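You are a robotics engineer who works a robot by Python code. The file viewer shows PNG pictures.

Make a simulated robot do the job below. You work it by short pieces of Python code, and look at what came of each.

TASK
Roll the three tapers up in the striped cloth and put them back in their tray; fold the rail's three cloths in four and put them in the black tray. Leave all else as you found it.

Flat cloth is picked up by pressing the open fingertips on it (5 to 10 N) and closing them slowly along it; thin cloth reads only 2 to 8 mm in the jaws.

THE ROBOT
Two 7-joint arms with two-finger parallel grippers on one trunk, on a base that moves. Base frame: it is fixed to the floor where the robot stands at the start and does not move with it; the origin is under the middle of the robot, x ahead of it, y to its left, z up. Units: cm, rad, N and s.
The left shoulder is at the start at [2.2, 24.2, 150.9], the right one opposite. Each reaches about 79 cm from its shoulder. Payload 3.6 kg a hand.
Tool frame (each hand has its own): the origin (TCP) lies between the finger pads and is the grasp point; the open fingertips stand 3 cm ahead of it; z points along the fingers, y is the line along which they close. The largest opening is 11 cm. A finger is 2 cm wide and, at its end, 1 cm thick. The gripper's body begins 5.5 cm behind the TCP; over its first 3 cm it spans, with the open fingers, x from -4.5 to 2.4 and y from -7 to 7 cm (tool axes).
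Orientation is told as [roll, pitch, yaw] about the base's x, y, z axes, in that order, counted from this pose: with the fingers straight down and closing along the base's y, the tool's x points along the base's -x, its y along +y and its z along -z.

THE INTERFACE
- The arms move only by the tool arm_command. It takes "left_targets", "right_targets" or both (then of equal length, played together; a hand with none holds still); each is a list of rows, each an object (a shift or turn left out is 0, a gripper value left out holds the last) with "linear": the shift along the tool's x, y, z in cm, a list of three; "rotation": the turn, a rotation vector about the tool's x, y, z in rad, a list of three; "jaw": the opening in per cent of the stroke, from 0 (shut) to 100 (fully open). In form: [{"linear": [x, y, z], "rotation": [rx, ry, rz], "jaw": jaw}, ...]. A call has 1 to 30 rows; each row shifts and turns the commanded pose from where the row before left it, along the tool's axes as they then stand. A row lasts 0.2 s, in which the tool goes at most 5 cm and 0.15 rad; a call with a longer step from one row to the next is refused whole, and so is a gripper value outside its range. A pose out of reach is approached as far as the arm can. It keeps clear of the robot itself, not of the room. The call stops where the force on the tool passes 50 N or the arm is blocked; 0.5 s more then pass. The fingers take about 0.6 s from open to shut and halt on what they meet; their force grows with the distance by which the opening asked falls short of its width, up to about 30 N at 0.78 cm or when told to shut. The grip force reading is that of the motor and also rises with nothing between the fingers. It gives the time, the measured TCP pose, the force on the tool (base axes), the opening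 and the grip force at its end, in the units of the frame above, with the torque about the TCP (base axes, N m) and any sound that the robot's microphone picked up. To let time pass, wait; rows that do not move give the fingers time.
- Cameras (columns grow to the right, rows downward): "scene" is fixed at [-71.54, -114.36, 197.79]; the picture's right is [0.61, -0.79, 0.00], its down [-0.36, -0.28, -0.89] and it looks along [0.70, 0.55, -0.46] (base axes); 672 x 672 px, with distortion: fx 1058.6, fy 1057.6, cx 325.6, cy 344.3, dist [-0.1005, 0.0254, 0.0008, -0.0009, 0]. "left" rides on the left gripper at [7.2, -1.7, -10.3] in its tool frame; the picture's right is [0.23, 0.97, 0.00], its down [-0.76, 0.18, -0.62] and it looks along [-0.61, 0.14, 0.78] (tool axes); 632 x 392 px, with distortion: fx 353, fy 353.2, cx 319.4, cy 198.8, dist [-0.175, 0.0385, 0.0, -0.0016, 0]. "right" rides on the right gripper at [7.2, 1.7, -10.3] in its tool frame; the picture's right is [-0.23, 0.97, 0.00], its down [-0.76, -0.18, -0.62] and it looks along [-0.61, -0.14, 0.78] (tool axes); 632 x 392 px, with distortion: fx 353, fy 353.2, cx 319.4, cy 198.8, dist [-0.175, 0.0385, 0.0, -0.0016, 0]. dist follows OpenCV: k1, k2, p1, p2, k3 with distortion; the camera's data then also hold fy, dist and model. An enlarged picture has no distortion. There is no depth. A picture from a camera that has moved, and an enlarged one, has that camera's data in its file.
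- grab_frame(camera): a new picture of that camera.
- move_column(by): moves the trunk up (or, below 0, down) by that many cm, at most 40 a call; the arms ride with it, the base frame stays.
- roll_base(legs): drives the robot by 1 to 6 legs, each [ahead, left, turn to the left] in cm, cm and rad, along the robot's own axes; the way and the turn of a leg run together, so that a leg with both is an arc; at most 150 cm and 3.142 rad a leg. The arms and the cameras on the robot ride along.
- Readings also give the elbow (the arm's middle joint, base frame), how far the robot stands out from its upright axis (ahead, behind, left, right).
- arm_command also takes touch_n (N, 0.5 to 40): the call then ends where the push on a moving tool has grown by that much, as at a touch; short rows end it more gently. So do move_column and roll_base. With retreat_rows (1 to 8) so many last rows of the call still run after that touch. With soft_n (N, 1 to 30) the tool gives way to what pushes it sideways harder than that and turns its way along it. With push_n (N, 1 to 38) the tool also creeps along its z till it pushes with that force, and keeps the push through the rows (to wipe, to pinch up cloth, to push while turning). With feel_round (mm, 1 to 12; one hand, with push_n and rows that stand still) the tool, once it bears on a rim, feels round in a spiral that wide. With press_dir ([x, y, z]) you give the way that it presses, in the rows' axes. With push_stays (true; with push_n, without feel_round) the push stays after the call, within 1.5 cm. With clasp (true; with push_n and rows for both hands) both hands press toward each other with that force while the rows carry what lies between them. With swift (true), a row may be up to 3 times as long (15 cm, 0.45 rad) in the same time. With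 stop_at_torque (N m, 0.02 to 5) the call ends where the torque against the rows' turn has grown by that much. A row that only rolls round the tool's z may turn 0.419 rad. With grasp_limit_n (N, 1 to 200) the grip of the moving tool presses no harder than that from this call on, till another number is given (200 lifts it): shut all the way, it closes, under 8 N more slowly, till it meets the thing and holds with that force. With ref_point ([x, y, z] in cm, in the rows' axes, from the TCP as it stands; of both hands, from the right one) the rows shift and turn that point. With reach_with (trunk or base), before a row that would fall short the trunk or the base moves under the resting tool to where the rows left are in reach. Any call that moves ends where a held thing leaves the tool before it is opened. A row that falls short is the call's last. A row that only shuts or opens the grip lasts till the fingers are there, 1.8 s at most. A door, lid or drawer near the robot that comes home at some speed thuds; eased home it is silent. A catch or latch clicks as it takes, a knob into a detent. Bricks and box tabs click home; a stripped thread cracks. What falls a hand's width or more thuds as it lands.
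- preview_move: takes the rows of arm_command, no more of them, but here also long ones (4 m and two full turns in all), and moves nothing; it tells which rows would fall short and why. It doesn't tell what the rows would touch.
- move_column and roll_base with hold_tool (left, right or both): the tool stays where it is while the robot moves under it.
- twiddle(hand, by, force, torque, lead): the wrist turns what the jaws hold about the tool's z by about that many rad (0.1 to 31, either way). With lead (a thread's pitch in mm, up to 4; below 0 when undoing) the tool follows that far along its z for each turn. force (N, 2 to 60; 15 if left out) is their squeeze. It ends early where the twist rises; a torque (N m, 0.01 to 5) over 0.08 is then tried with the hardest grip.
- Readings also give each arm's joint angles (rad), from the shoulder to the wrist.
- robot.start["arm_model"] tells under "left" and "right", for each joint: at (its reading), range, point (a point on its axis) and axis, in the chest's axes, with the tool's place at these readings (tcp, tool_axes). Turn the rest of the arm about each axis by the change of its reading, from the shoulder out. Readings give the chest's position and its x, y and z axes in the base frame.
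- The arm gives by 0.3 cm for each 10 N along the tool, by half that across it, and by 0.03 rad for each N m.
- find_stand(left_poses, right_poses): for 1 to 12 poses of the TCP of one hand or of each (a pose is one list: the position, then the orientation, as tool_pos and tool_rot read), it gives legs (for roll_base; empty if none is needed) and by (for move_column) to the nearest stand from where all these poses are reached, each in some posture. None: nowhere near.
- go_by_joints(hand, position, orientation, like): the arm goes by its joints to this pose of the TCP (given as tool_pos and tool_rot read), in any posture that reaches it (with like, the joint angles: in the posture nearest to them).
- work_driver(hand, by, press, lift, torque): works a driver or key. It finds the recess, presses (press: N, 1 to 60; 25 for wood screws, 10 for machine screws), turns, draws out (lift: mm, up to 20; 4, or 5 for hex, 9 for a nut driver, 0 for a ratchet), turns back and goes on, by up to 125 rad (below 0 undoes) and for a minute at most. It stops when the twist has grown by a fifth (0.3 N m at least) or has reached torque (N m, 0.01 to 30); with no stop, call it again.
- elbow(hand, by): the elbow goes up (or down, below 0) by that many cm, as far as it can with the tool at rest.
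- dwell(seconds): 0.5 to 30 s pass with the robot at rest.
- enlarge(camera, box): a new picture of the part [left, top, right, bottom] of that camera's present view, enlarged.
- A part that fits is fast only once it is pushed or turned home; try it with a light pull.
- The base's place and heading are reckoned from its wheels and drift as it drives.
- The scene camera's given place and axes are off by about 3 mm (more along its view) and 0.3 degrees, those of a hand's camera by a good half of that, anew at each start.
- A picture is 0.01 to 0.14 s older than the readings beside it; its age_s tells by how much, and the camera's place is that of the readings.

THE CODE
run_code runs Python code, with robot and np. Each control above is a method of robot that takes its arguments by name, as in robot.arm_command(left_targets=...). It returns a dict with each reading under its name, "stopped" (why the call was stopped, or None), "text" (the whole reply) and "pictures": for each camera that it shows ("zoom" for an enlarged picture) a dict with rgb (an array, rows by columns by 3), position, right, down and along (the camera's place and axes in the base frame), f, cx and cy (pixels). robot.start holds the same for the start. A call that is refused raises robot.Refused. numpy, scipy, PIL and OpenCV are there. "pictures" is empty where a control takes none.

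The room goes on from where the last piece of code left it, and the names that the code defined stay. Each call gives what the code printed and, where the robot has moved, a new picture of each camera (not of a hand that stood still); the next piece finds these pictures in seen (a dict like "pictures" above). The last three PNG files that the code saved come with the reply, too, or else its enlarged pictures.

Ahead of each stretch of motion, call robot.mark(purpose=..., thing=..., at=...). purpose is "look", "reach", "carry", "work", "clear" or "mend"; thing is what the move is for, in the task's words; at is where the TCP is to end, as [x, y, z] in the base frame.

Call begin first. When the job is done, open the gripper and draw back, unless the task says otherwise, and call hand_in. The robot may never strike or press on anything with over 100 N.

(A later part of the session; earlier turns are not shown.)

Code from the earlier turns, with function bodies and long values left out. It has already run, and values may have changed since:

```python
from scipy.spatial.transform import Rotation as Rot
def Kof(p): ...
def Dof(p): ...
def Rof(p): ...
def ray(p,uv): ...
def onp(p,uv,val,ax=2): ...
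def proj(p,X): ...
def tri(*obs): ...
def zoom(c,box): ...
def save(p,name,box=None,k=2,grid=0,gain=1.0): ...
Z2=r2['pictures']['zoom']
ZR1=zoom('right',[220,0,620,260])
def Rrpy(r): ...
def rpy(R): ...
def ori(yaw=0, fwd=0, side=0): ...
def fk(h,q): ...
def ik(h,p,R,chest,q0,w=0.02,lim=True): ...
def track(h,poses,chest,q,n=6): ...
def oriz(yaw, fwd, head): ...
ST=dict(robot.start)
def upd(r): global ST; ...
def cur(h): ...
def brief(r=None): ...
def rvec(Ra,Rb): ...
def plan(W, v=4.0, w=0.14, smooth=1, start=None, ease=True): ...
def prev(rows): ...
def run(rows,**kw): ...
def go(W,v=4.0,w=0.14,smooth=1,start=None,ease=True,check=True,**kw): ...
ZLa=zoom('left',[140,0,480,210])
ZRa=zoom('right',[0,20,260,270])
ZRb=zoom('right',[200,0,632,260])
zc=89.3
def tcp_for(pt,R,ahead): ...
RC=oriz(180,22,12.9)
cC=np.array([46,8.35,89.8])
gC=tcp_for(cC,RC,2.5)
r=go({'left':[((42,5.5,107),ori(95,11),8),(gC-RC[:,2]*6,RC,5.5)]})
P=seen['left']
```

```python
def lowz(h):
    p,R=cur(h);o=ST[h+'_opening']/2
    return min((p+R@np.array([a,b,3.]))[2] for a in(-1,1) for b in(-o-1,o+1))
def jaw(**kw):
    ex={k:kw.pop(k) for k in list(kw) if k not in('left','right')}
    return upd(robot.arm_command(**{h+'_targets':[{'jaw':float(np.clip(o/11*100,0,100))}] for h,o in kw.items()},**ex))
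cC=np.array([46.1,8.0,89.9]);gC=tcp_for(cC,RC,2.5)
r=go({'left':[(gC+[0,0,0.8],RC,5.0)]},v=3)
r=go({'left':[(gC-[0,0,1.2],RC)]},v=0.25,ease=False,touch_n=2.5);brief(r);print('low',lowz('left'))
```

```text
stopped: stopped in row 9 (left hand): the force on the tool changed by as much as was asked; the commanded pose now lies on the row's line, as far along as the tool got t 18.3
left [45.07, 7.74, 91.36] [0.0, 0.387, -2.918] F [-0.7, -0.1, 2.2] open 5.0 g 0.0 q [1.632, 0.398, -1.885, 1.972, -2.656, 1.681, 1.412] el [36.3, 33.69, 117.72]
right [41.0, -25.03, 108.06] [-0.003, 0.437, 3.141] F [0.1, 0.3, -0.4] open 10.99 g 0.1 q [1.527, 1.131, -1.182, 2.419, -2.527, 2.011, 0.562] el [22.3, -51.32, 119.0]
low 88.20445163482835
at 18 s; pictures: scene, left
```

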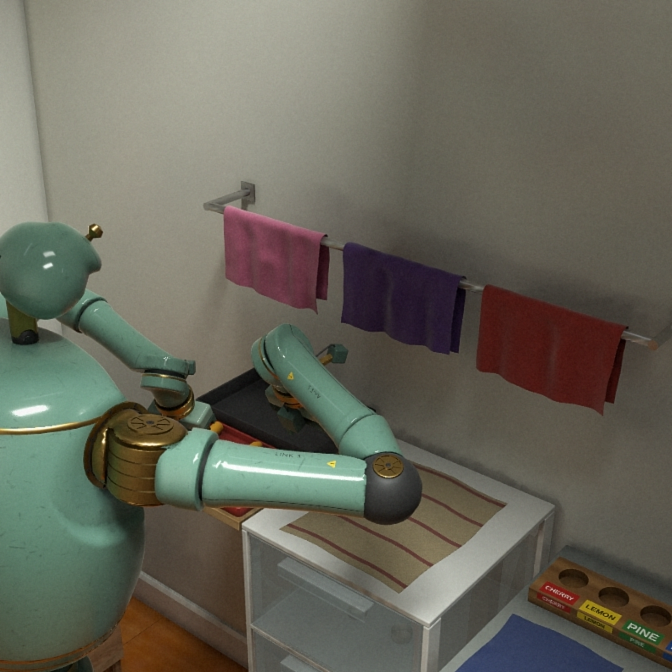

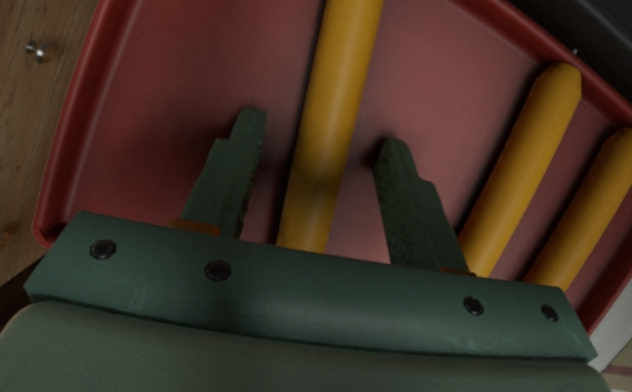

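```python
p,R=cur('left')
r=go({'left':[(p+[0,0,0.3],RC)]},ease=False)
r=jaw(left=0,grasp_limit_n=12);brief(r);gC=cur('left')[0]
assert 1.6<ST['left_opening']<2.6
robot.mark(purpose='carry',thing='taper',at=[58,-32.8,91])
r=go({'left':[(gC+[0,0,3],RC),(gC+[2,0,9],oriz(180,22,-10))]},v=3);brief(r)
r=upd(robot.roll_base(legs=[[0,-31,0]]));print(r['text'])
```

```text
stopped: None t 20.9
left [45.12, 7.76, 91.59] [-0.003, 0.384, -2.911] F [-0.5, 0.3, -0.2] open 2.13 g 10.0 q [1.637, 0.398, -1.881, 1.97, -2.648, 1.689, 1.41] el [36.3, 33.68, 117.81]
right [41.02, -25.02, 108.05] [-0.003, 0.437, 3.141] F [0.2, 0.3, -0.2] open 10.99 g 0.2 q [1.527, 1.131, -1.182, 2.419, -2.529, 2.011, 0.562] el [22.3, -51.32, 119.0]
stopped: None t 23.1
left [47.0, 7.85, 100.55] [0.0, 0.382, 2.964] F [0.1, 0.3, -0.5] open 2.13 g 9.7 q [1.81, 0.52, -1.772, 2.03, -2.396, 1.569, 0.939] el [35.0, 37.21, 123.11]
right [41.02, -25.02, 108.06] [-0.003, 0.437, 3.141] F [0.3, 0.8, 0.1] open 10.99 g 0.1 q [1.527, 1.131, -1.182, 2.419, -2.527, 2.011, 0.562] el [22.3, -51.32, 119.0]
time_s: 25.6
left_tool_pos: [47.1, -22.28, 100.52]
left_tool_rot: [0.001, 0.382, 2.974]
left_force: [-0.4, 0.0, -0.9]
left_torque: [0.01, -0.06, 0.01]
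left_opening: 2.13
left_grasp_force: 10.2
left_joint angles: [1.808, 0.522, -1.772, 2.03, -2.396, 1.567, 0.939]
left_elbow: [34.79, 6.88, 123.11]
right_tool_pos: [41.41, -55.24, 108.06]
right_tool_rot: [-0.003, 0.436, -3.131]
right_force: [0.1, 0.7, -0.3]
right_torque: [-0.06, -0.01, -0.02]
right_opening: 10.99
right_grasp_force: 0.0
right_joint angles: [1.527, 1.131, -1.182, 2.421, -2.527, 2.011, 0.562]
right_elbow: [23.02, -81.7, 118.98]
trunk travel left (down, up): [-32.2, 44.1]
robot x, y, heading: [0.2, -30.87, 0.014]
stands out: [52.0, 28.0, 44.0, 58.0]
chest position: [4.86, -30.54, 120.84]
chest axes: [[0.9916, 0.0097, -0.1292], [-0.0099, 1.0, -0.0008], [0.1292, 0.002, 0.9916]]
at 26 s; pictures: scene, right, left
```

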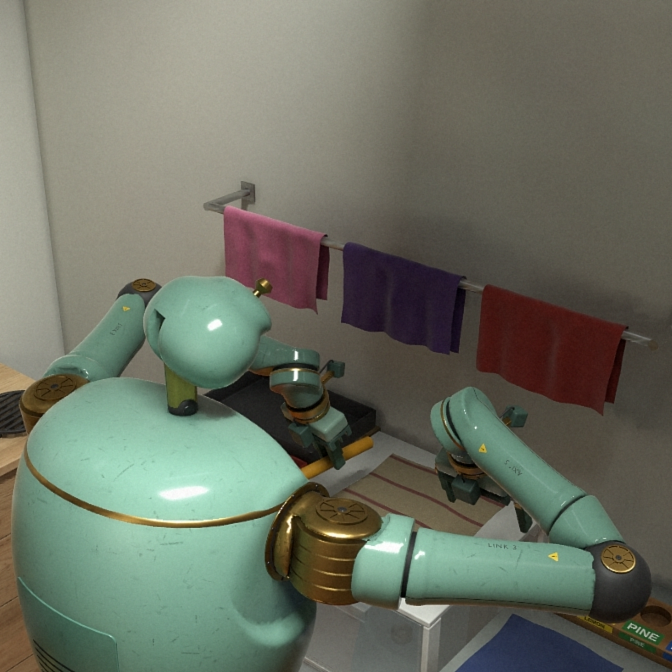

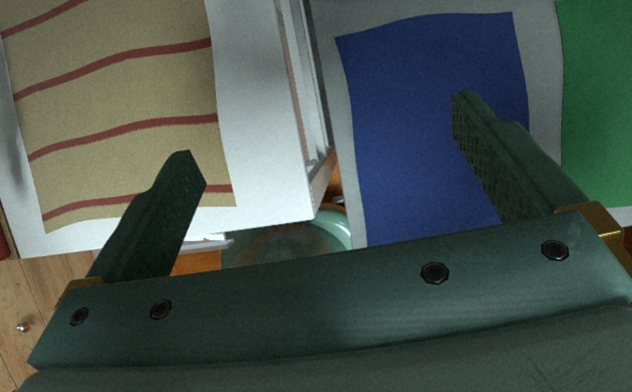

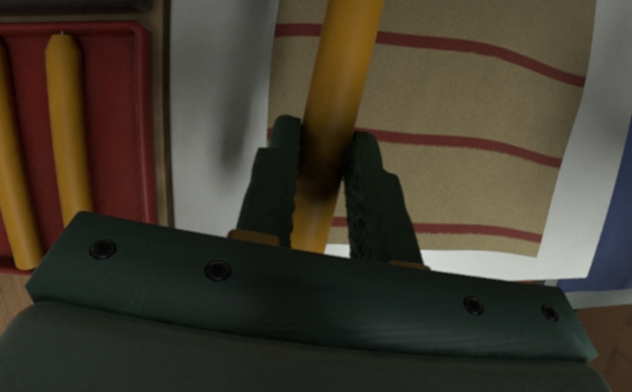

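```python
S3=dict(seen);PL,PR=S3['left'],S3['right']
print('near-right',*tri((PL,(537,256)),(PR,(235,207))),onp(PL,(537,256),87.8),onp(PR,(235,207),87.8))
print('near-left',onp(PR,(46,234),87.8))
print('unit near-right',*tri((PL,(587,277)),(PR,(312,219))))
for uv in [(275,30),(269,132),(584,82),(561,163),(596,2),(279,2)]: print(uv,onp(PL,uv,87.8))
for uv in [(62,50),(78,200),(28,255),(2,130)]: print('taper',uv,onp(PL,uv,89.4))
```

```text
near-right [ 37.09 -43.71  87.91] [0.43, 0.43] [ 37.49 -43.79  87.8 ] [ 36.64 -43.52  87.8 ]
near-left [ 37.45 -18.17  87.8 ]
unit near-right [ 34.46 -51.03  87.76] [0.35, 0.35]
(275, 30) [ 54.34 -20.09  87.8 ]
(269, 132) [ 47.45 -19.81  87.8 ]
(584, 82) [ 53.03 -45.04  87.8 ]
(561, 163) [ 46.14 -44.08  87.8 ]
(596, 2) [ 59.45 -45.14  87.8 ]
(279, 2) [ 56.2 -20.3  87.8]
taper (62, 50) [52.94 -6.16 89.4 ]
taper (78, 200) [42.71 -6.17 89.4 ]
taper (28, 255) [38.16 -1.   89.4 ]
taper (2, 130) [47.76 -0.89 89.4 ]
at 26 s; pictures: none, as the robot has not moved
```

```python
RP=oriz(180,22,-93)
offC=np.array([46.1,8.0,0])-np.r_[gC[:2],0]
print(offC)
def place_pose(x,z): 
    y=-32.65-(x-55)*0.055
    return np.array([x,y,z])-Rot.from_euler('z',-93,degrees=True).apply([1.0,0,0])
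pp=place_pose(58.2,91.2)
robot.mark(purpose='carry',thing='taper',at=pp.tolist())
r=go({'left':[(pp+[-2,1,5],oriz(180,22,-85)),(pp+[0,0,1.0],RP)]},v=3);brief(r)
r=go({'left':[(pp-[0,0,0.8],RP)]},v=0.2,ease=False,touch_n=2);brief(r);print('low',lowz('left'))
```

```text
[0.98 0.24 0.  ]
stopped: None t 29.2
left [58.35, -31.88, 92.28] [-0.005, 0.386, 1.518] F [0.0, 0.0, -0.4] open 2.13 g 9.8 q [1.564, 0.105, -1.717, 0.939, -1.648, 1.293, -1.25] el [37.51, -5.79, 116.0]
right [41.42, -55.33, 108.04] [-0.003, 0.436, -3.133] F [-0.4, 0.6, 0.0] open 10.99 g 0.1 q [1.527, 1.131, -1.182, 2.419, -2.529, 2.011, 0.562] el [23.02, -81.7, 118.98]
stopped: stopped in row 10 (left hand): the force on the tool changed by as much as was asked; the commanded pose now lies on the row's line, as far along as the tool got t 31.7
left [58.27, -31.81, 90.93] [0.002, 0.379, 1.52] F [0.2, -0.2, -0.6] open 2.13 g 9.9 q [1.541, 0.091, -1.724, 0.909, -1.648, 1.285, -1.264] el [37.39, -6.22, 115.2]
right [41.41, -55.33, 108.05] [-0.003, 0.436, -3.133] F [-0.4, 0.4, 0.1] open 10.99 g 0.1 q [1.527, 1.131, -1.182, 2.419, -2.527, 2.011, 0.562] el [23.02, -81.7, 118.98]
low 87.76907176741068
at 32 s; pictures: scene, left
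```

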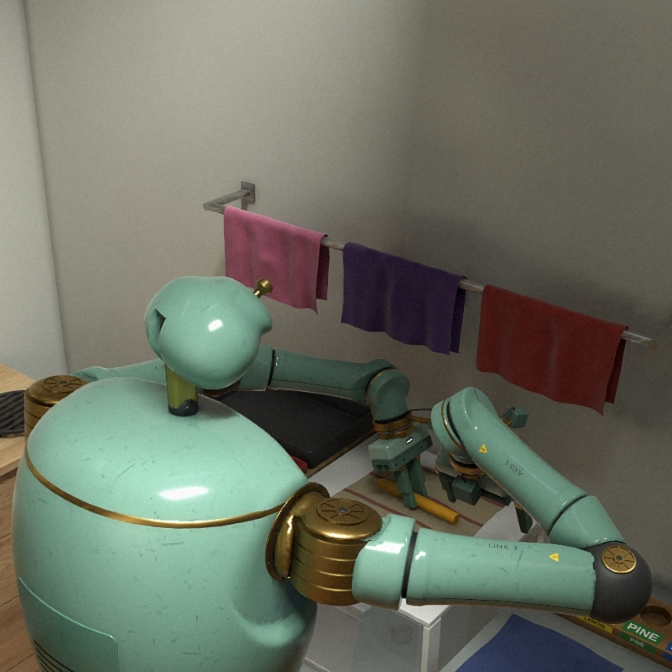

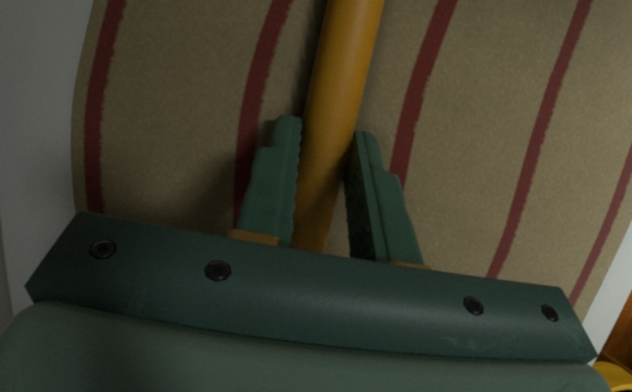

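```python
P=seen['left']
for uv in [(96,2),(76,80),(71,150),(74,208),(584,322),(630,245)]: print('edge',uv,onp(P,uv,87.6))
robot.mark(purpose='clear',thing='taper',at=[56,-28,98])
r=jaw(left=3.2)
p,R=cur('left')
RA=oriz(180,22,-0.5);cA=np.array([45.4,-6.1,0]);gA=np.array([cA[0]-1.0,cA[1],91.6])
robot.mark(purpose='reach',thing='taper',at=gA.tolist())
r=go({'left':[(p+[0,0.5,3.5],RP,3.2,2.5),((53,-21,99),oriz(180,22,-55),4.2),(gA+[0,-1,7],oriz(180,22,-5),4.2),(gA+[0,0,4.5],RA,4.2)]});brief(r)
P=seen['left']
```

```text
edge (96, 2) [ 68.54 -37.48  87.6 ]
edge (76, 80) [ 69.26 -34.12  87.6 ]
edge (71, 150) [ 69.48 -30.95  87.6 ]
edge (74, 208) [ 69.42 -28.13  87.6 ]
edge (584, 322) [ 38.75 -24.06  87.6 ]
edge (630, 245) [ 37.62 -29.82  87.6 ]
stopped: None t 35.7
left [44.43, -5.98, 95.98] [0.005, 0.384, 3.131] F [-0.6, 0.3, 0.4] open 4.03 g 0.2 q [1.723, 1.045, -1.854, 2.239, -2.522, 1.454, 0.874] el [24.39, 19.3, 120.2]
right [41.4, -55.3, 108.06] [-0.003, 0.436, -3.133] F [-0.2, 0.6, 0.0] open 10.99 g 0.1 q [1.529, 1.131, -1.182, 2.421, -2.527, 2.011, 0.562] el [23.02, -81.7, 118.98]
at 36 s; pictures: scene, left
```

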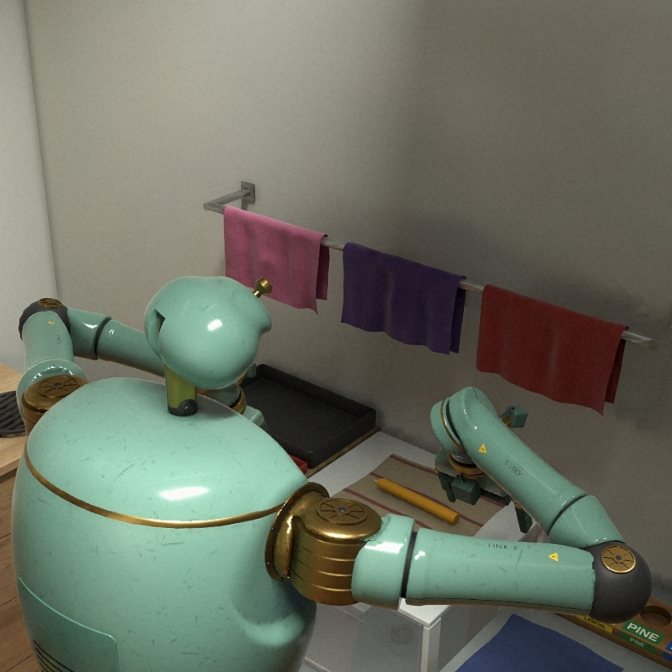

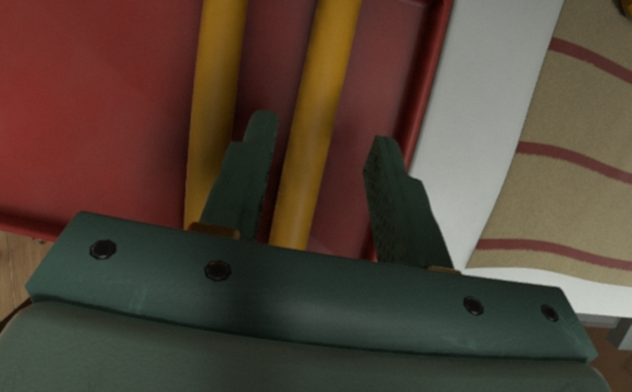

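```python
a=[onp(P,uv,89.4) for uv in [(340,2),(289,243)]];b=[onp(P,uv,89.4) for uv in [(226,2),(215,130)]];print(a,b)
ya=np.interp(45.4,[a[1][0],a[0][0]],[a[1][1],a[0][1]]);print(ya)
gA=np.array([44.4,ya,91.55])
r=go({'left':[(gA,RA)]},v=2)
r=jaw(left=0);brief(r)
assert 1.6<ST['left_opening']<2.6
pp=place_pose(54.2,90.9)
robot.mark(purpose='carry',thing='taper',at=pp.tolist())
r=go({'left':[(gA+[0,-.5,4.5],RA,None,3),((50,-20,99),oriz(180,22,-45)),(pp+[0,0.5,5],RP),(pp+[0,0,0.8],RP,None,2.5)]})
r=go({'left':[(pp-[0,0,0.5],RP)]},v=0.2,ease=False,touch_n=2);brief(r)
```

```text
[array([ 58.5 , -38.34,  89.4 ]), array([ 59.01, -28.59,  89.4 ])] [array([ 62.62, -37.66,  89.4 ]), array([ 62.49, -32.91,  89.4 ])]
-28.589871933917923
stopped: None t 40.8
left [44.49, -28.61, 91.62] [0.0, 0.381, 3.136] F [0.3, 0.2, 0.3] open 0.1 g 0.0 q [1.607, 0.267, -1.841, 1.908, -2.639, 1.644, 1.251] el [37.09, -0.6, 116.9]
right [41.41, -55.33, 108.05] [-0.003, 0.436, -3.133] F [0.2, 0.8, 0.0] open 10.99 g 0.1 q [1.531, 1.131, -1.18, 2.421, -2.527, 2.012, 0.56] el [23.02, -81.7, 118.98]
Traceback (most recent call last):
  File "code18", line 7, in <module>
    assert 1.6<ST['left_opening']<2.6
           ^^^^^^^^^^^^^^^^^^^^^^^^^^
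AssertionError
at 41 s; pictures: scene, left
```

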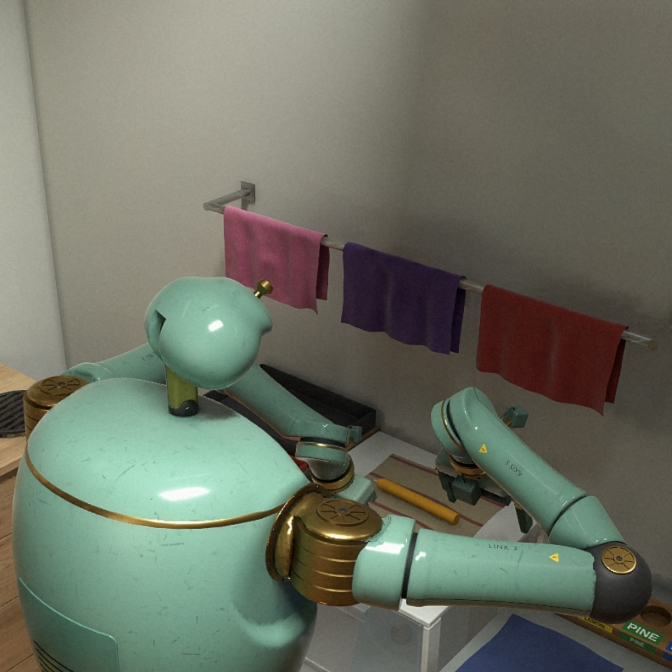

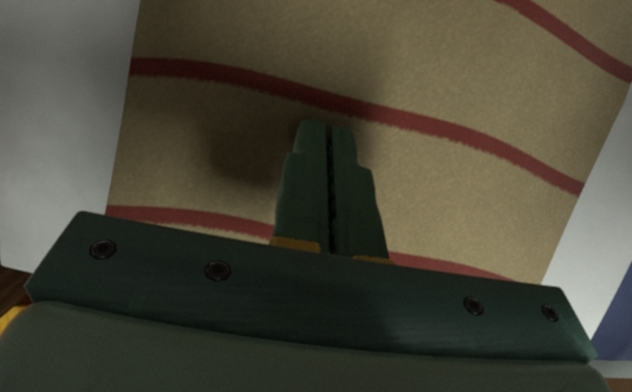

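```python
PIC=dict(seen)
def upd(r):
    ST.update({k:v for k,v in r.items() if k!='pictures'});PIC.update(r.get('pictures') or {});return r
def camat(h,pos,rot):
    p,R=cur(h);c=seen[h];Rn=Rrpy(rot);D=Rn@R.T
    d=dict(c);d['position']=np.array(pos)+D@(c['position']-p)
    for k in('right','down','along'): d[k]=D@c[k]
    return d
P=camat('left',[44.43,-5.98,95.98],[0.005,0.384,3.131])
a=[onp(P,uv,89.4) for uv in [(340,2),(289,243)]];b=[onp(P,uv,89.4) for uv in [(226,2),(215,130)]];print(a,b)
ya=np.interp(45.4,[a[1][0],a[0][0]],[a[1][1],a[0][1]]);print(ya)
assert abs(ya+6.1)<1
gA=np.array([44.4,ya,91.55])
robot.mark(purpose='mend',thing='taper',at=gA.tolist())
r=go({'left':[((44.4,-22,96.5),RA,3),(gA+[0,-1.5,5.5],RA,4.2),(gA+[0,0,3.5],RA,4.2,2),(gA,RA,4.2,2)]})
r=jaw(left=0);brief(r)
assert 1.6<ST['left_opening']<2.6
pp=place_pose(54.2,90.9)
robot.mark(purpose='carry',thing='taper',at=pp.tolist())
r=go({'left':[(gA+[0,-.5,4.5],RA,None,3),((50,-20,99),oriz(180,22,-45)),(pp+[0,0.5,5],RP),(pp+[0,0,0.8],RP,None,2.5)]})
r=go({'left':[(pp-[0,0,0.5],RP)]},v=0.2,ease=False,touch_n=2);brief(r)
```

```text
[array([52.35, -6.08, 89.4 ]), array([39.  , -5.89, 89.4 ])] [array([51.2 , -0.48, 89.4 ]), array([44.72, -0.91, 89.4 ])]
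-5.976663177925832
stopped: None t 44.8
left [44.35, -5.98, 91.61] [0.002, 0.384, 3.128] F [0.7, 1.1, 1.7] open 2.13 g 10.0 q [1.623, 1.014, -1.901, 2.19, -2.62, 1.37, 0.948] el [25.0, 18.81, 118.29]
right [41.41, -55.31, 108.06] [-0.003, 0.436, -3.133] F [0.0, 1.0, -0.3] open 10.99 g 0.0 q [1.525, 1.131, -1.183, 2.419, -2.529, 2.007, 0.562] el [22.9, -81.71, 119.01]
stopped: stopped in row 5 (left hand): the force on the tool changed by as much as was asked; the commanded pose now lies on the row's line, as far along as the tool got t 49.9
left [54.34, -31.59, 90.94] [0.0, 0.382, 1.523] F [0.2, -0.2, -0.8] open 2.13 g 10.3 q [1.576, 0.208, -1.775, 1.21, -1.674, 1.185, -1.038] el [37.32, -2.51, 116.03]
right [41.41, -55.32, 108.05] [-0.003, 0.436, -3.133] F [-0.2, 0.9, -0.2] open 10.99 g 0.0 q [1.531, 1.131, -1.18, 2.421, -2.525, 2.014, 0.56] el [23.02, -81.7, 118.89]
at 50 s; pictures: scene, left
```

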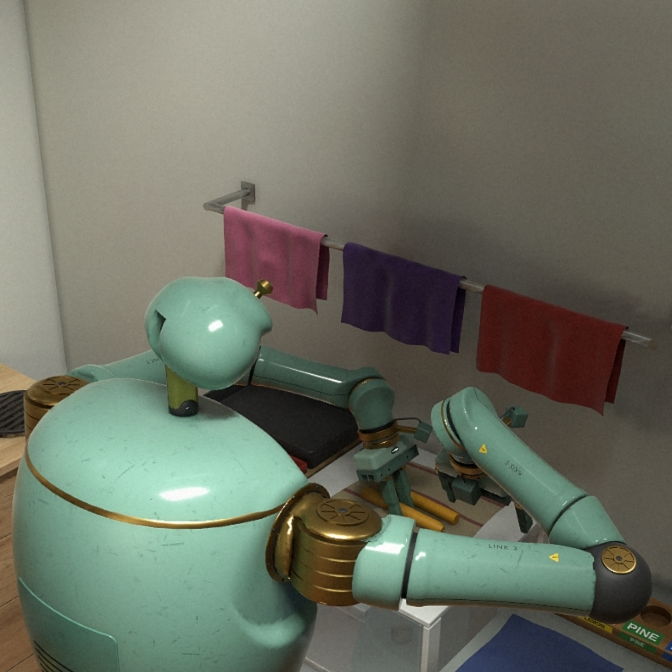

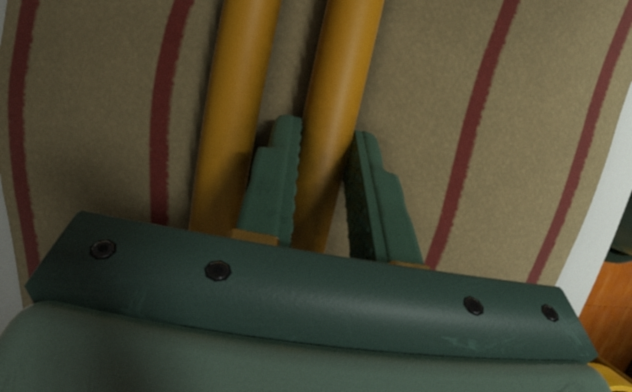

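```python
robot.mark(purpose='clear',thing='taper',at=[54,-31,95])
r=jaw(left=2.9)
p,R=cur('left')
RB=oriz(180,22,3);gB=np.array([44.7,-0.9,91.6])
robot.mark(purpose='reach',thing='taper',at=gB.tolist())
r=go({'left':[(p+[0,0.5,3.5],RP,2.9,2.5),((51,-19,99),oriz(180,22,-52),4.6),(gB+[0,-1.5,6.5],oriz(180,22,0),4.8),(gB+[0,0,3.5],RB,4.8,2.5),(gB,RB,4.8,2)]})
r=jaw(left=0);brief(r)
assert 1.6<ST['left_opening']<2.6
pp=place_pose(50.5,90.9)
robot.mark(purpose='carry',thing='taper',at=pp.tolist())
r=go({'left':[(gB+[0,-.5,4.5],RB,None,3),((48,-18,99),oriz(180,22,-45)),(pp+[0,0.5,5],RP),(pp+[0,0,0.8],RP,None,2.5)]})
r=go({'left':[(pp-[0,0,0.5],RP)]},v=0.2,ease=False,touch_n=2);brief(r)
```

```text
stopped: None t 56.9
left [44.67, -0.87, 91.54] [0.0, 0.386, -3.089] F [-1.4, -0.2, 1.3] open 2.13 g 10.8 q [1.639, 1.147, -1.909, 2.164, -2.571, 1.312, 0.881] el [21.6, 21.0, 118.6]
right [41.39, -55.32, 108.06] [-0.003, 0.436, -3.133] F [-0.4, 0.4, -0.4] open 10.99 g 0.3 q [1.531, 1.131, -1.18, 2.421, -2.527, 2.012, 0.56] el [22.98, -81.71, 119.0]
stopped: stopped in row 6 (left hand): the force on the tool changed by as much as was asked; the commanded pose now lies on the row's line, as far along as the tool got t 62.5
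left [50.62, -31.33, 90.89] [-0.003, 0.386, 1.518] F [0.4, -0.3, 1.1] open 2.13 g 11.0 q [1.588, 0.284, -1.803, 1.424, -1.738, 1.122, -0.866] el [37.01, -0.1, 116.49]
right [41.4, -55.33, 108.05] [-0.003, 0.436, -3.133] F [0.4, 0.2, 0.0] open 10.99 g 0.1 q [1.527, 1.131, -1.182, 2.419, -2.529, 2.011, 0.562] el [22.98, -81.71, 119.0]
at 62 s; pictures: scene, left
```

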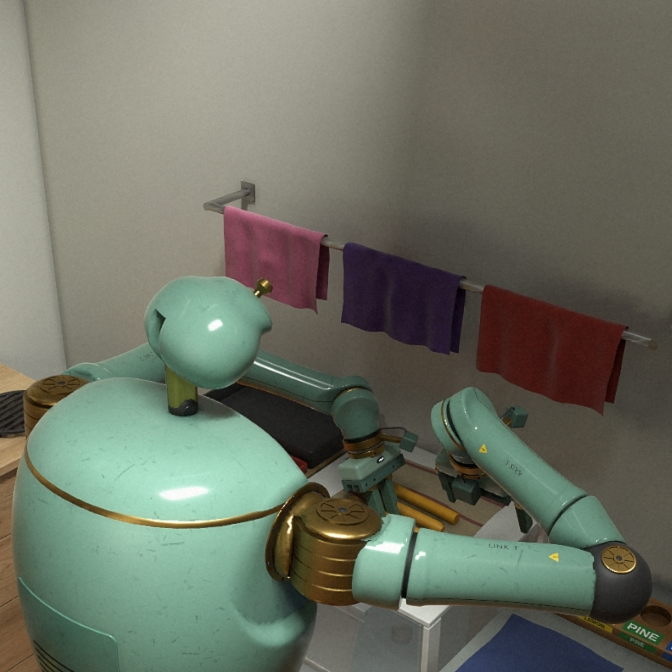

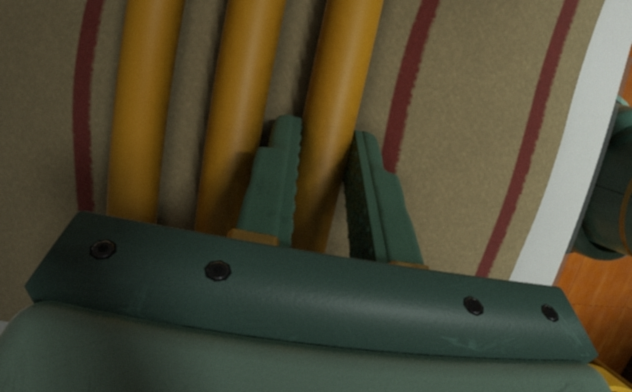

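```python
P=seen['left']
for uv in [(156,2),(133,212),(256,2),(226,150),(355,2),(330,125)]: print(uv,onp(P,uv,88.7))
robot.mark(purpose='work',thing='three tapers',at=[56,-31.7,91.3])
r=jaw(left=2.8)
p,R=cur('left')
g1=place_pose(54.3,91.3)
r=go({'left':[(p+[0,0,3.2],RP,2.8,2),(g1+[0,0,3.2],RP,11,1.2),(g1+[0,0,2.6],RP,11,1.2)]},smooth=0);brief(r)
```

```text
(156, 2) [ 57.82 -37.06  88.7 ]
(133, 212) [ 58.28 -28.37  88.7 ]
(256, 2) [ 53.95 -37.53  88.7 ]
(226, 150) [ 54.42 -31.62  88.7 ]
(355, 2) [ 50.17 -38.2   88.7 ]
(330, 125) [ 50.35 -33.24  88.7 ]
stopped: None t 65.2
left [54.42, -31.65, 93.97] [0.002, 0.38, 1.52] F [0.5, -0.6, -0.4] open 10.96 g 0.0 q [1.634, 0.216, -1.77, 1.237, -1.655, 1.23, -1.037] el [37.49, -2.22, 118.0]
right [41.41, -55.33, 108.05] [-0.003, 0.436, -3.133] F [0.3, 0.4, -0.2] open 10.99 g 0.1 q [1.527, 1.131, -1.182, 2.419, -2.529, 2.011, 0.562] el [22.98, -81.71, 119.0]
at 65 s; pictures: scene, left
```

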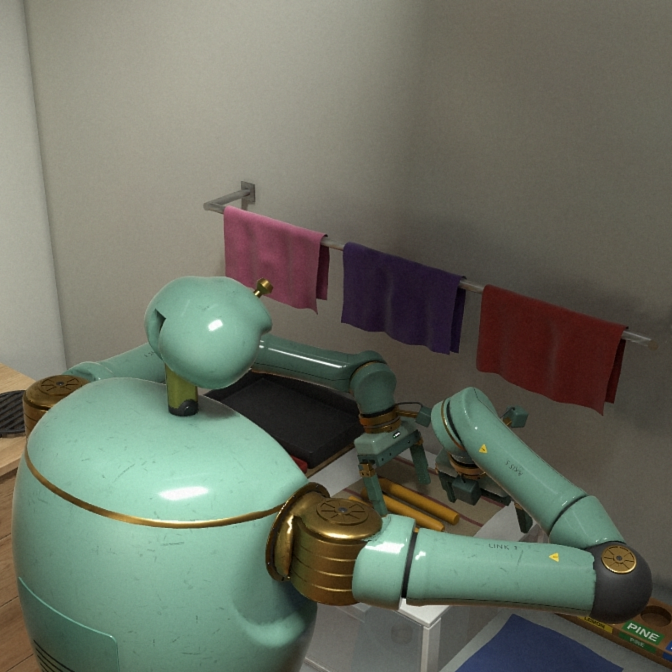

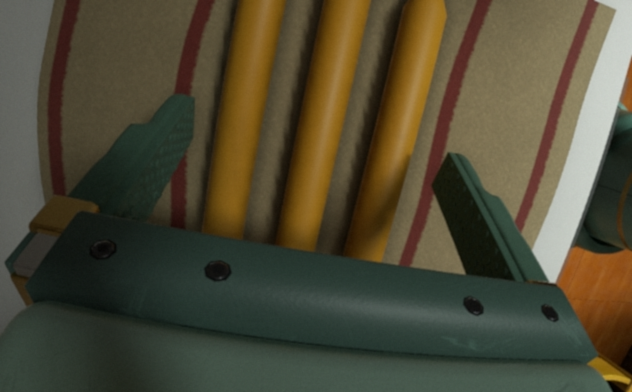

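```python
P=seen['left']
print([onp(P,uv,88.7) for uv in [(239,125),(318,130),(392,140)]])
g2=place_pose(55.9,91.3)
r=go({'left':[(g1,RP)]},v=1.5,ease=False,touch_n=4);brief(r)
assert r['stopped'] is None
r=go({'left':[(g2,RP,6.6)]},v=0.2,ease=False);brief(r)
```

```text
[array([ 58.16, -32.66,  88.7 ]), array([ 54.29, -32.98,  88.7 ]), array([ 50.44, -33.08,  88.7 ])]
stopped: None t 66.8
left [54.36, -31.62, 91.3] [-0.004, 0.386, 1.518] F [0.2, -0.1, -0.1] open 10.96 g 0.1 q [1.581, 0.209, -1.777, 1.213, -1.667, 1.182, -1.042] el [37.31, -2.38, 116.3]
right [41.41, -55.32, 108.06] [-0.003, 0.436, -3.133] F [0.2, 0.4, 0.0] open 10.99 g 0.1 q [1.527, 1.131, -1.182, 2.419, -2.527, 2.011, 0.562] el [22.98, -81.71, 119.0]
stopped: None t 68.9
left [55.95, -31.75, 91.24] [0.003, 0.386, 1.513] F [-0.3, -0.2, 0.0] open 6.86 g 0.1 q [1.573, 0.164, -1.768, 1.093, -1.634, 1.22, -1.143] el [37.4, -3.9, 116.11]
right [41.41, -55.33, 108.05] [-0.003, 0.436, -3.133] F [0.2, 0.5, 0.0] open 10.99 g 0.0 q [1.527, 1.131, -1.182, 2.419, -2.529, 2.011, 0.562] el [22.98, -81.71, 119.0]
at 69 s; pictures: scene, left
```

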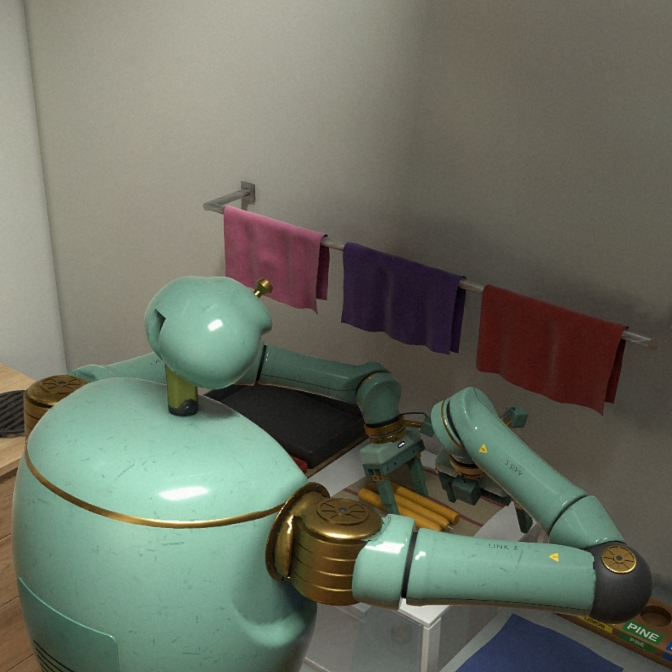

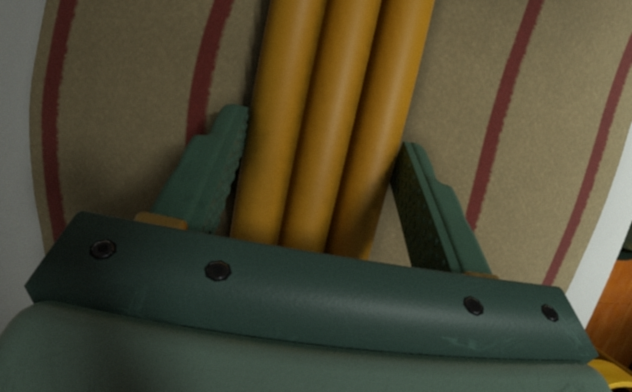

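```python
RF=oriz(180,27,-2)
def tip_tcp(pt,R):
    # TCP for which the lowest edge of the fingertips lies at pt
    a=-1 if R[2,0]>0.02 else (1 if R[2,0]<-0.02 else 0)
    return np.array(pt,float)-R@np.array([a,0,3.])
fL=tip_tcp((67.7,-23.2,87.55),RF);fR=tip_tcp((67.3,-42.4,87.55),RF)
robot.mark(purpose='reach',thing='striped cloth',at=fL.tolist())
p,R=cur('left');pr,Rr=cur('right')
r=go({'left':[(p+[0,0,0.5],RP,7.6,1),(p+[0,0.5,4.5],RP,7.6,2.5),(fL+[-2,0,5],RF,4.4)],'right':[(pr+[0.5,0,0],Rr,11),(pr+[4,1,-1],Rr,9),(fR+[-2,0,5],RF,4.4)]});brief(r)
```

```text
stopped: None t 73.0
left [65.21, -23.16, 95.74] [-0.003, 0.466, 3.108] F [-0.6, -0.1, 0.3] open 4.38 g 0.0 q [1.7, 0.215, -1.852, 1.171, -2.22, 1.236, 0.721] el [37.6, -2.3, 119.82]
right [64.82, -42.32, 95.62] [0.0, 0.469, 3.11] F [-0.3, 0.7, 0.0] open 4.3 g 0.0 q [1.517, 0.379, -1.532, 1.297, -2.557, 1.473, 0.62] el [36.67, -63.3, 115.2]
at 73 s; pictures: scene, right, left
```

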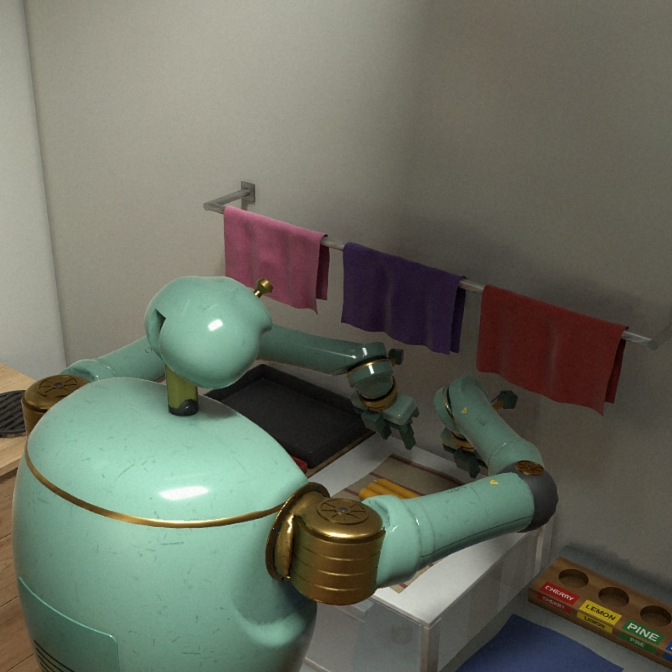

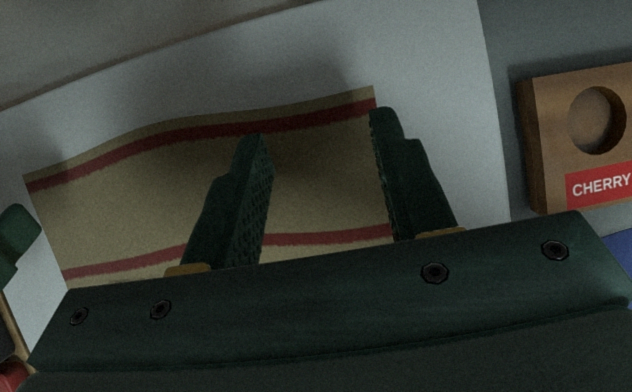

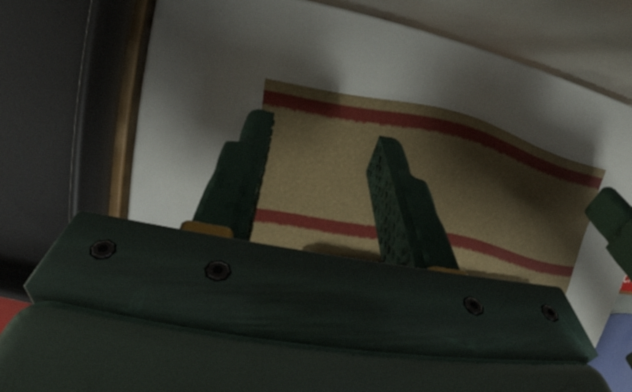

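```python
PL,PR=seen['left'],seen['right']
print('far-left',*tri((PL,(265,79)),(PR,(22,175))),onp(PL,(265,79),87.55))
print('far-right',*tri((PL,(605,170)),(PR,(374,85))),onp(PR,(374,85),87.55))
for uv in [(320,91),(380,101),(440,109),(256,215)]: print(onp(PL,uv,87.55))
for uv in [(320,94),(260,103),(200,110),(388,228)]: print(onp(PR,uv,87.55))
```

```text
far-left [ 69.16 -20.19  88.24] [0.1, 0.1] [ 69.34 -20.15  87.55]
far-right [ 68.35 -45.52  87.31] [0.03, 0.03] [ 68.3  -45.5   87.55]
[ 69.22 -23.34  87.55]
[ 69.32 -26.93  87.55]
[ 69.62 -30.77  87.55]
[ 61.41 -20.78  87.55]
[ 68.53 -42.39  87.55]
[ 68.91 -38.83  87.55]
[ 69.5  -35.06  87.55]
[ 59.9  -44.56  87.55]
at 73 s; pictures: none, as the robot has not moved
```

```python
fL=tip_tcp((67.9,-23.4,87.55),RF);fR=tip_tcp((67.2,-42.2,87.55),RF)
for d in (1,1.5,1.8,2.2):
    rows=plan({'left':[(fL,RF,4.4),(fL+[0,-d,0],RF,0)],'right':[(fR,RF,4.4),(fR+[0,d,0],RF,0)]})
    print(d,18.8-2*d,prev(rows))
```

```text
1 16.8 every row is in reach
1.5 15.8 every row is in reach
1.8 15.200000000000001 every row is in reach
2.2 14.4 every row is in reach
at 73 s; pictures: scene
```

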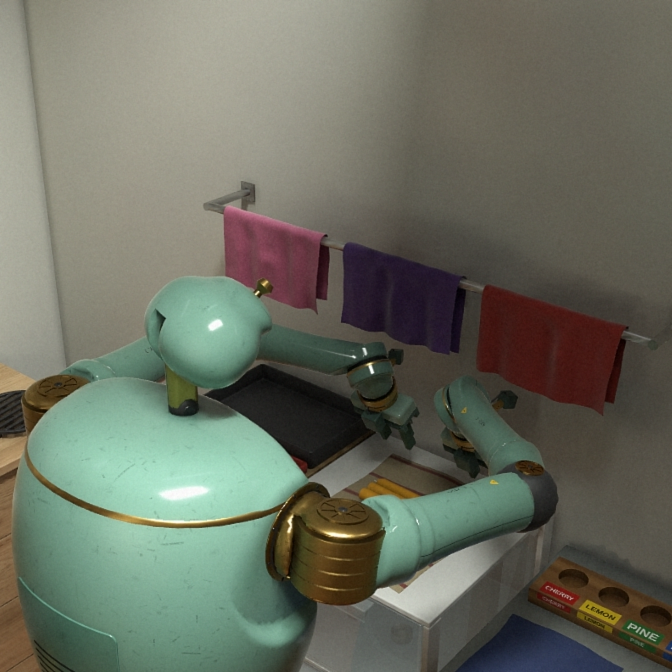

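```python
def pdir(R,d=(0,0,-1)): return (R.T@np.array(d,float)).tolist()
r=go({'left':[(fL+[0,0,0.5],RF)],'right':[(fR+[0,0,0.5],RF)]},v=2)
Z=[{'linear':[0,0,0]}]*5
r=upd(robot.arm_command(left_targets=Z,right_targets=Z,push_n=7,press_dir=pdir(RF)));print(r['text']);print(lowz('left'),lowz('right'))
```

```text
time_s: 75.3
left_tool_pos: [67.36, -23.42, 90.7]
left_tool_rot: [-0.005, 0.482, 3.106]
left_force: [-1.8, 1.0, 9.1]
left_mean force: [-0.72, 0.19, 3.52]
left_torque: [0.12, -0.08, 0.01]
left_opening: 4.38
left_grasp_force: 0.4
left_joint angles: [1.574, 0.117, -1.843, 0.929, -2.215, 1.119, 0.66]
left_elbow: [37.5, -5.3, 115.91]
right_tool_pos: [66.72, -42.23, 91.06]
right_tool_rot: [-0.002, 0.478, 3.101]
right_force: [1.3, 0.5, 7.6]
right_mean force: [0.44, 0.47, 4.64]
right_torque: [-0.02, -0.09, -0.03]
right_opening: 4.3
right_grasp_force: 0.0
right_joint angles: [1.429, 0.297, -1.52, 1.103, -2.56, 1.34, 0.602]
right_elbow: [36.68, -60.9, 112.62]
left joints allow a turn about the tool's z of: [3.665, -2.618]
right joints allow a turn about the tool's z of: [2.618, -3.84]
trunk travel left (down, up): [-32.2, 44.1]
robot x, y, heading: [0.2, -30.88, 0.014]
stands out: [71.0, 28.0, 33.0, 37.0]
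chest position: [4.72, -30.63, 120.86]
chest axes: [[0.9918, 0.0098, -0.1277], [-0.0099, 1.0, -0.0001], [0.1277, 0.0013, 0.9918]]
87.56413946263946 87.93065707307984
at 75 s; pictures: scene, right, left
```

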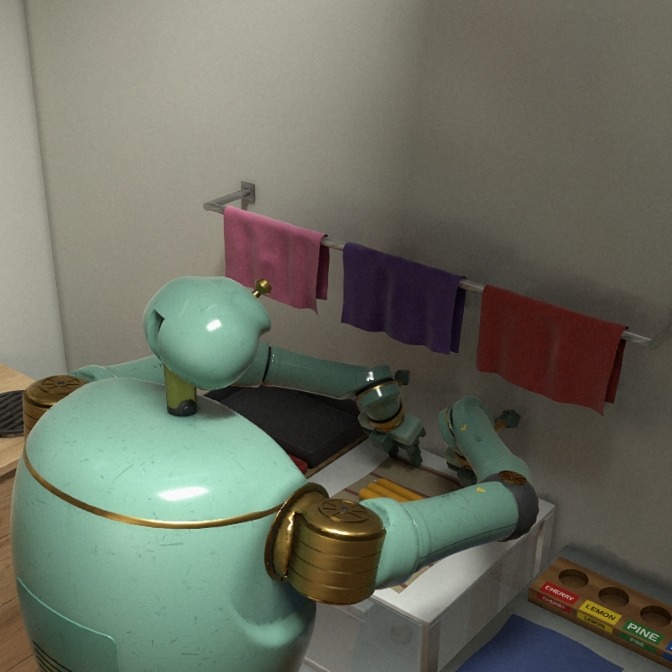

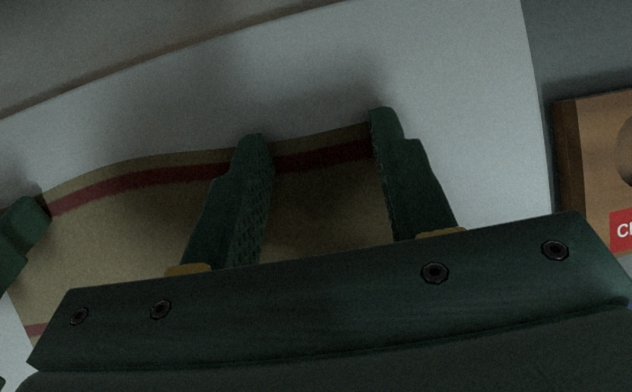

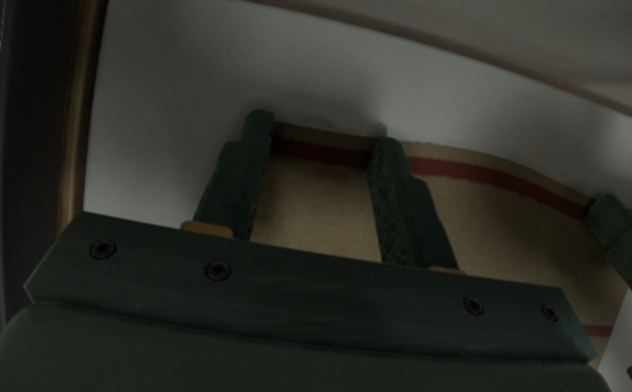

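```python
def pinch_rows(h,shift,n=10,tail=2):
    p,R=cur(h);o=ST[h+'_opening'];d=(R.T@np.array(shift,float)/n).tolist()
    return [{'linear':d,'jaw':float(max(0,o*(1-(i+1)/n))/11*100)} for i in range(n)]+[{'linear':[0,0,0],'jaw':0}]*tail
robot.mark(purpose='work',thing='striped cloth',at=[67.3,-24.8,90.7])
r=upd(robot.arm_command(left_targets=pinch_rows('left',[-0.05,-1.4,0]),right_targets=pinch_rows('right',[0.05,1.4,0]),push_n=7,press_dir=pdir(RF),grasp_limit_n=25));brief(r)
a=zoom('left',[200,40,460,260]);b=zoom('right',[180,40,440,260])
```

```text
stopped: None t 78.0
left [67.33, -24.75, 90.7] [-0.004, 0.486, 3.108] F [0.4, 1.3, 5.5] open 0.17 g 30.5 q [1.571, 0.08, -1.841, 0.899, -2.217, 1.122, 0.667] el [37.49, -6.39, 115.82]
right [66.76, -40.85, 91.06] [0.002, 0.482, 3.105] F [-0.7, -0.6, 8.7] open 0.17 g 30.4 q [1.433, 0.26, -1.525, 1.08, -2.571, 1.346, 0.613] el [36.92, -59.69, 112.59]
at 78 s; pictures: scene, right, left, 090_zoom.png, 091_zoom.png
```

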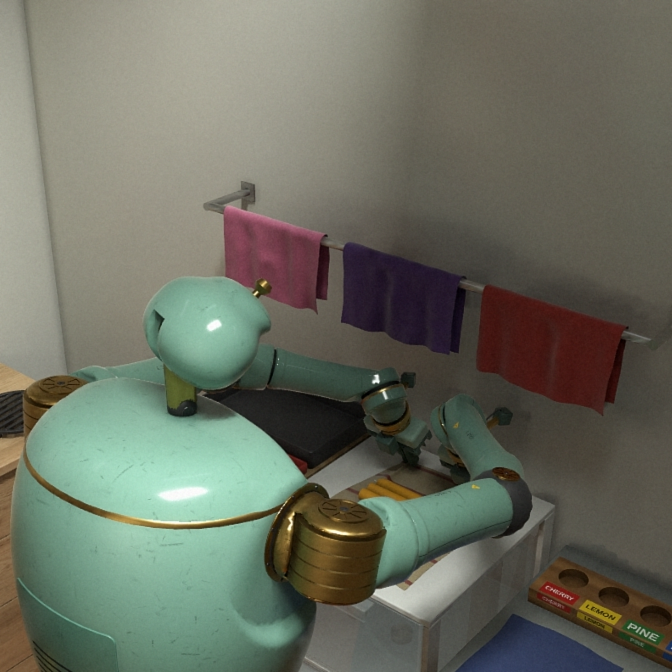

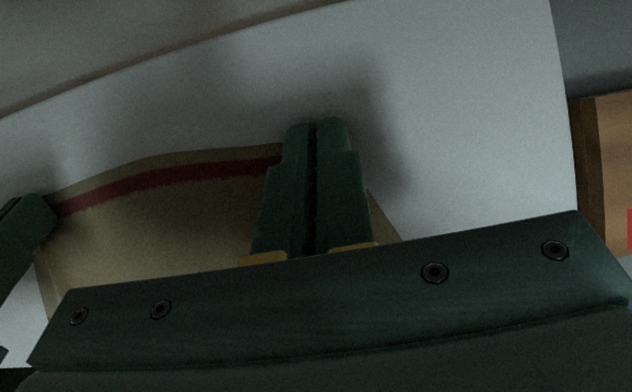

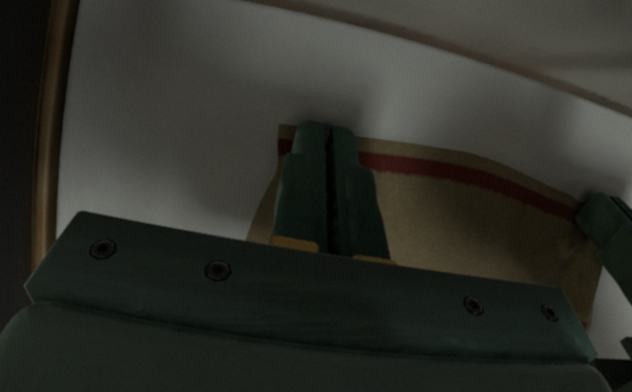

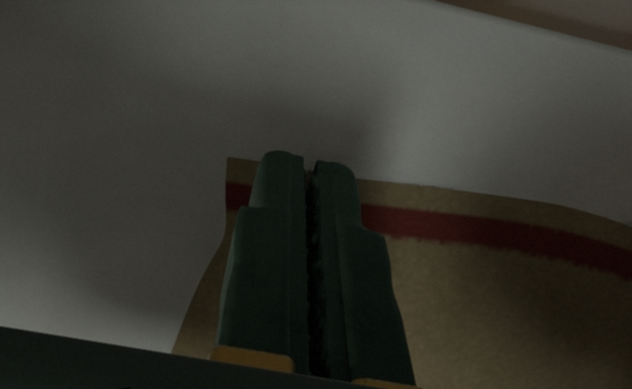

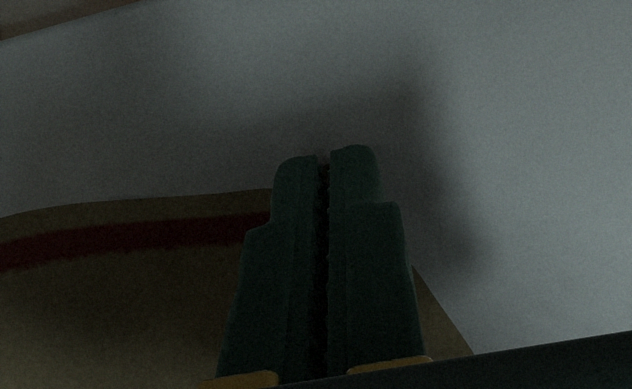

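```python
def tipof(h):
    p,R=cur(h);return p+R@np.array([-1,0,3.])
tL,tR=tipof('left'),tipof('right');print(tL,tR)
arc=[(-0.3,1.5,28),(-1.6,4.2,31),(-4.6,7.0,36),(-8.4,8.1,42),(-11.9,7.3,48),(-14.2,5.1,53),(-15.2,2.7,56)]
def arcW(t0,arc,head=-2,yaw=180,hd=-3):
    u=np.array([np.cos(np.radians(hd)),np.sin(np.radians(hd)),0]);W=[]
    for a,b,t in arc:
        R=oriz(yaw,t,head);W.append((t0+u*a+[0,0,b]-R@np.array([-1,0,3.]),R))
    return W
W={'left':arcW(tL,arc),'right':arcW(tR,arc)}
rows=plan(W,v=1.5);print(len(rows['left_targets']),prev(rows))
robot.mark(purpose='work',thing='striped cloth',at=W['left'][-1][0].tolist())
r=go(W,v=1.5);brief(r)
```

```text
[ 67.85 -24.76  87.58] [ 67.26 -40.87  87.94]
17 left hand would fall short: row 15, 16, 17 (row 15: joint 3, 5 at its end (1 is at the shoulder); short by 1.3 cm and 0.035 rad; another posture of the arm reaches the last pose; with reach_with the robot looks for a place from which the rows are in reach)
right hand would fall short: row 15, 16, 17 (row 15: joint 3, 5 at its end (1 is at the shoulder); short by 1.5 cm and 0.035 rad; another posture of the arm reaches the last pose; with reach_with the robot looks for a place from which the rows are in reach)
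Traceback (most recent call last):
  File "code28", line 14, in <module>
    r=go(W,v=1.5);brief(r)
  File "code8", line 70, in go
    if 'fall short' in t and 'no row' not in t.lower(): raise RuntimeError(t)
                                                        ^^^^^^^^^^^^^^^^^^^^^
RuntimeError: left hand would fall short: row 15, 16, 17 (row 15: joint 3, 5 at its end (1 is at the shoulder); short by 1.3 cm and 0.035 rad; another posture of the arm reaches the last pose; with reach_with the robot looks for a place from which the rows are in reach)
right hand would fall short: row 15, 16, 17 (row 15: joint 3, 5 at its end (1 is at the shoulder); short by 1.5 cm and 0.035 rad; another posture of the arm reaches the last pose; with reach_with the robot looks for a place from which the rows are in reach)
at 78 s; pictures: scene
```

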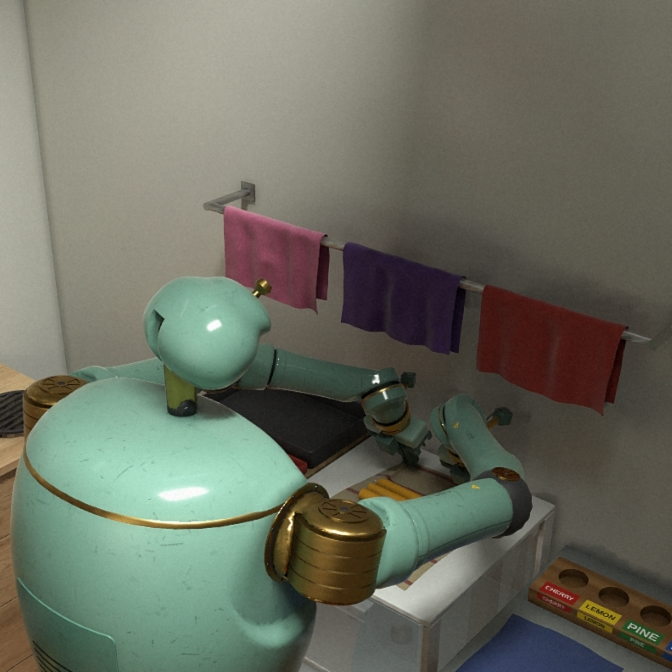

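```python
arc=[(-0.3,1.5,28),(-1.6,4.2,31),(-4.6,7.0,35),(-8.4,8.1,39),(-11.9,7.3,42),(-14.2,5.1,44),(-15.2,2.7,45)]
W={'left':arcW(tL,arc),'right':arcW(tR,arc)}
robot.mark(purpose='work',thing='striped cloth',at=W['left'][-1][0].tolist())
r=go(W,v=1.5);brief(r)
```

```text
stopped: None t 82.5
left [51.37, -23.91, 92.89] [0.002, 0.777, 3.106] F [-0.6, 0.4, 0.8] open 0.17 g 30.4 q [1.953, 0.188, -2.346, 1.957, -2.859, 1.285, 1.831] el [37.11, -2.4, 126.37]
right [50.71, -39.94, 93.11] [0.003, 0.775, 3.105] F [-0.3, 0.7, 1.0] open 0.17 g 30.0 q [2.007, 0.215, -2.412, 2.028, -2.857, 1.321, 1.923] el [37.2, -59.21, 127.79]
at 83 s; pictures: scene, right, left
```

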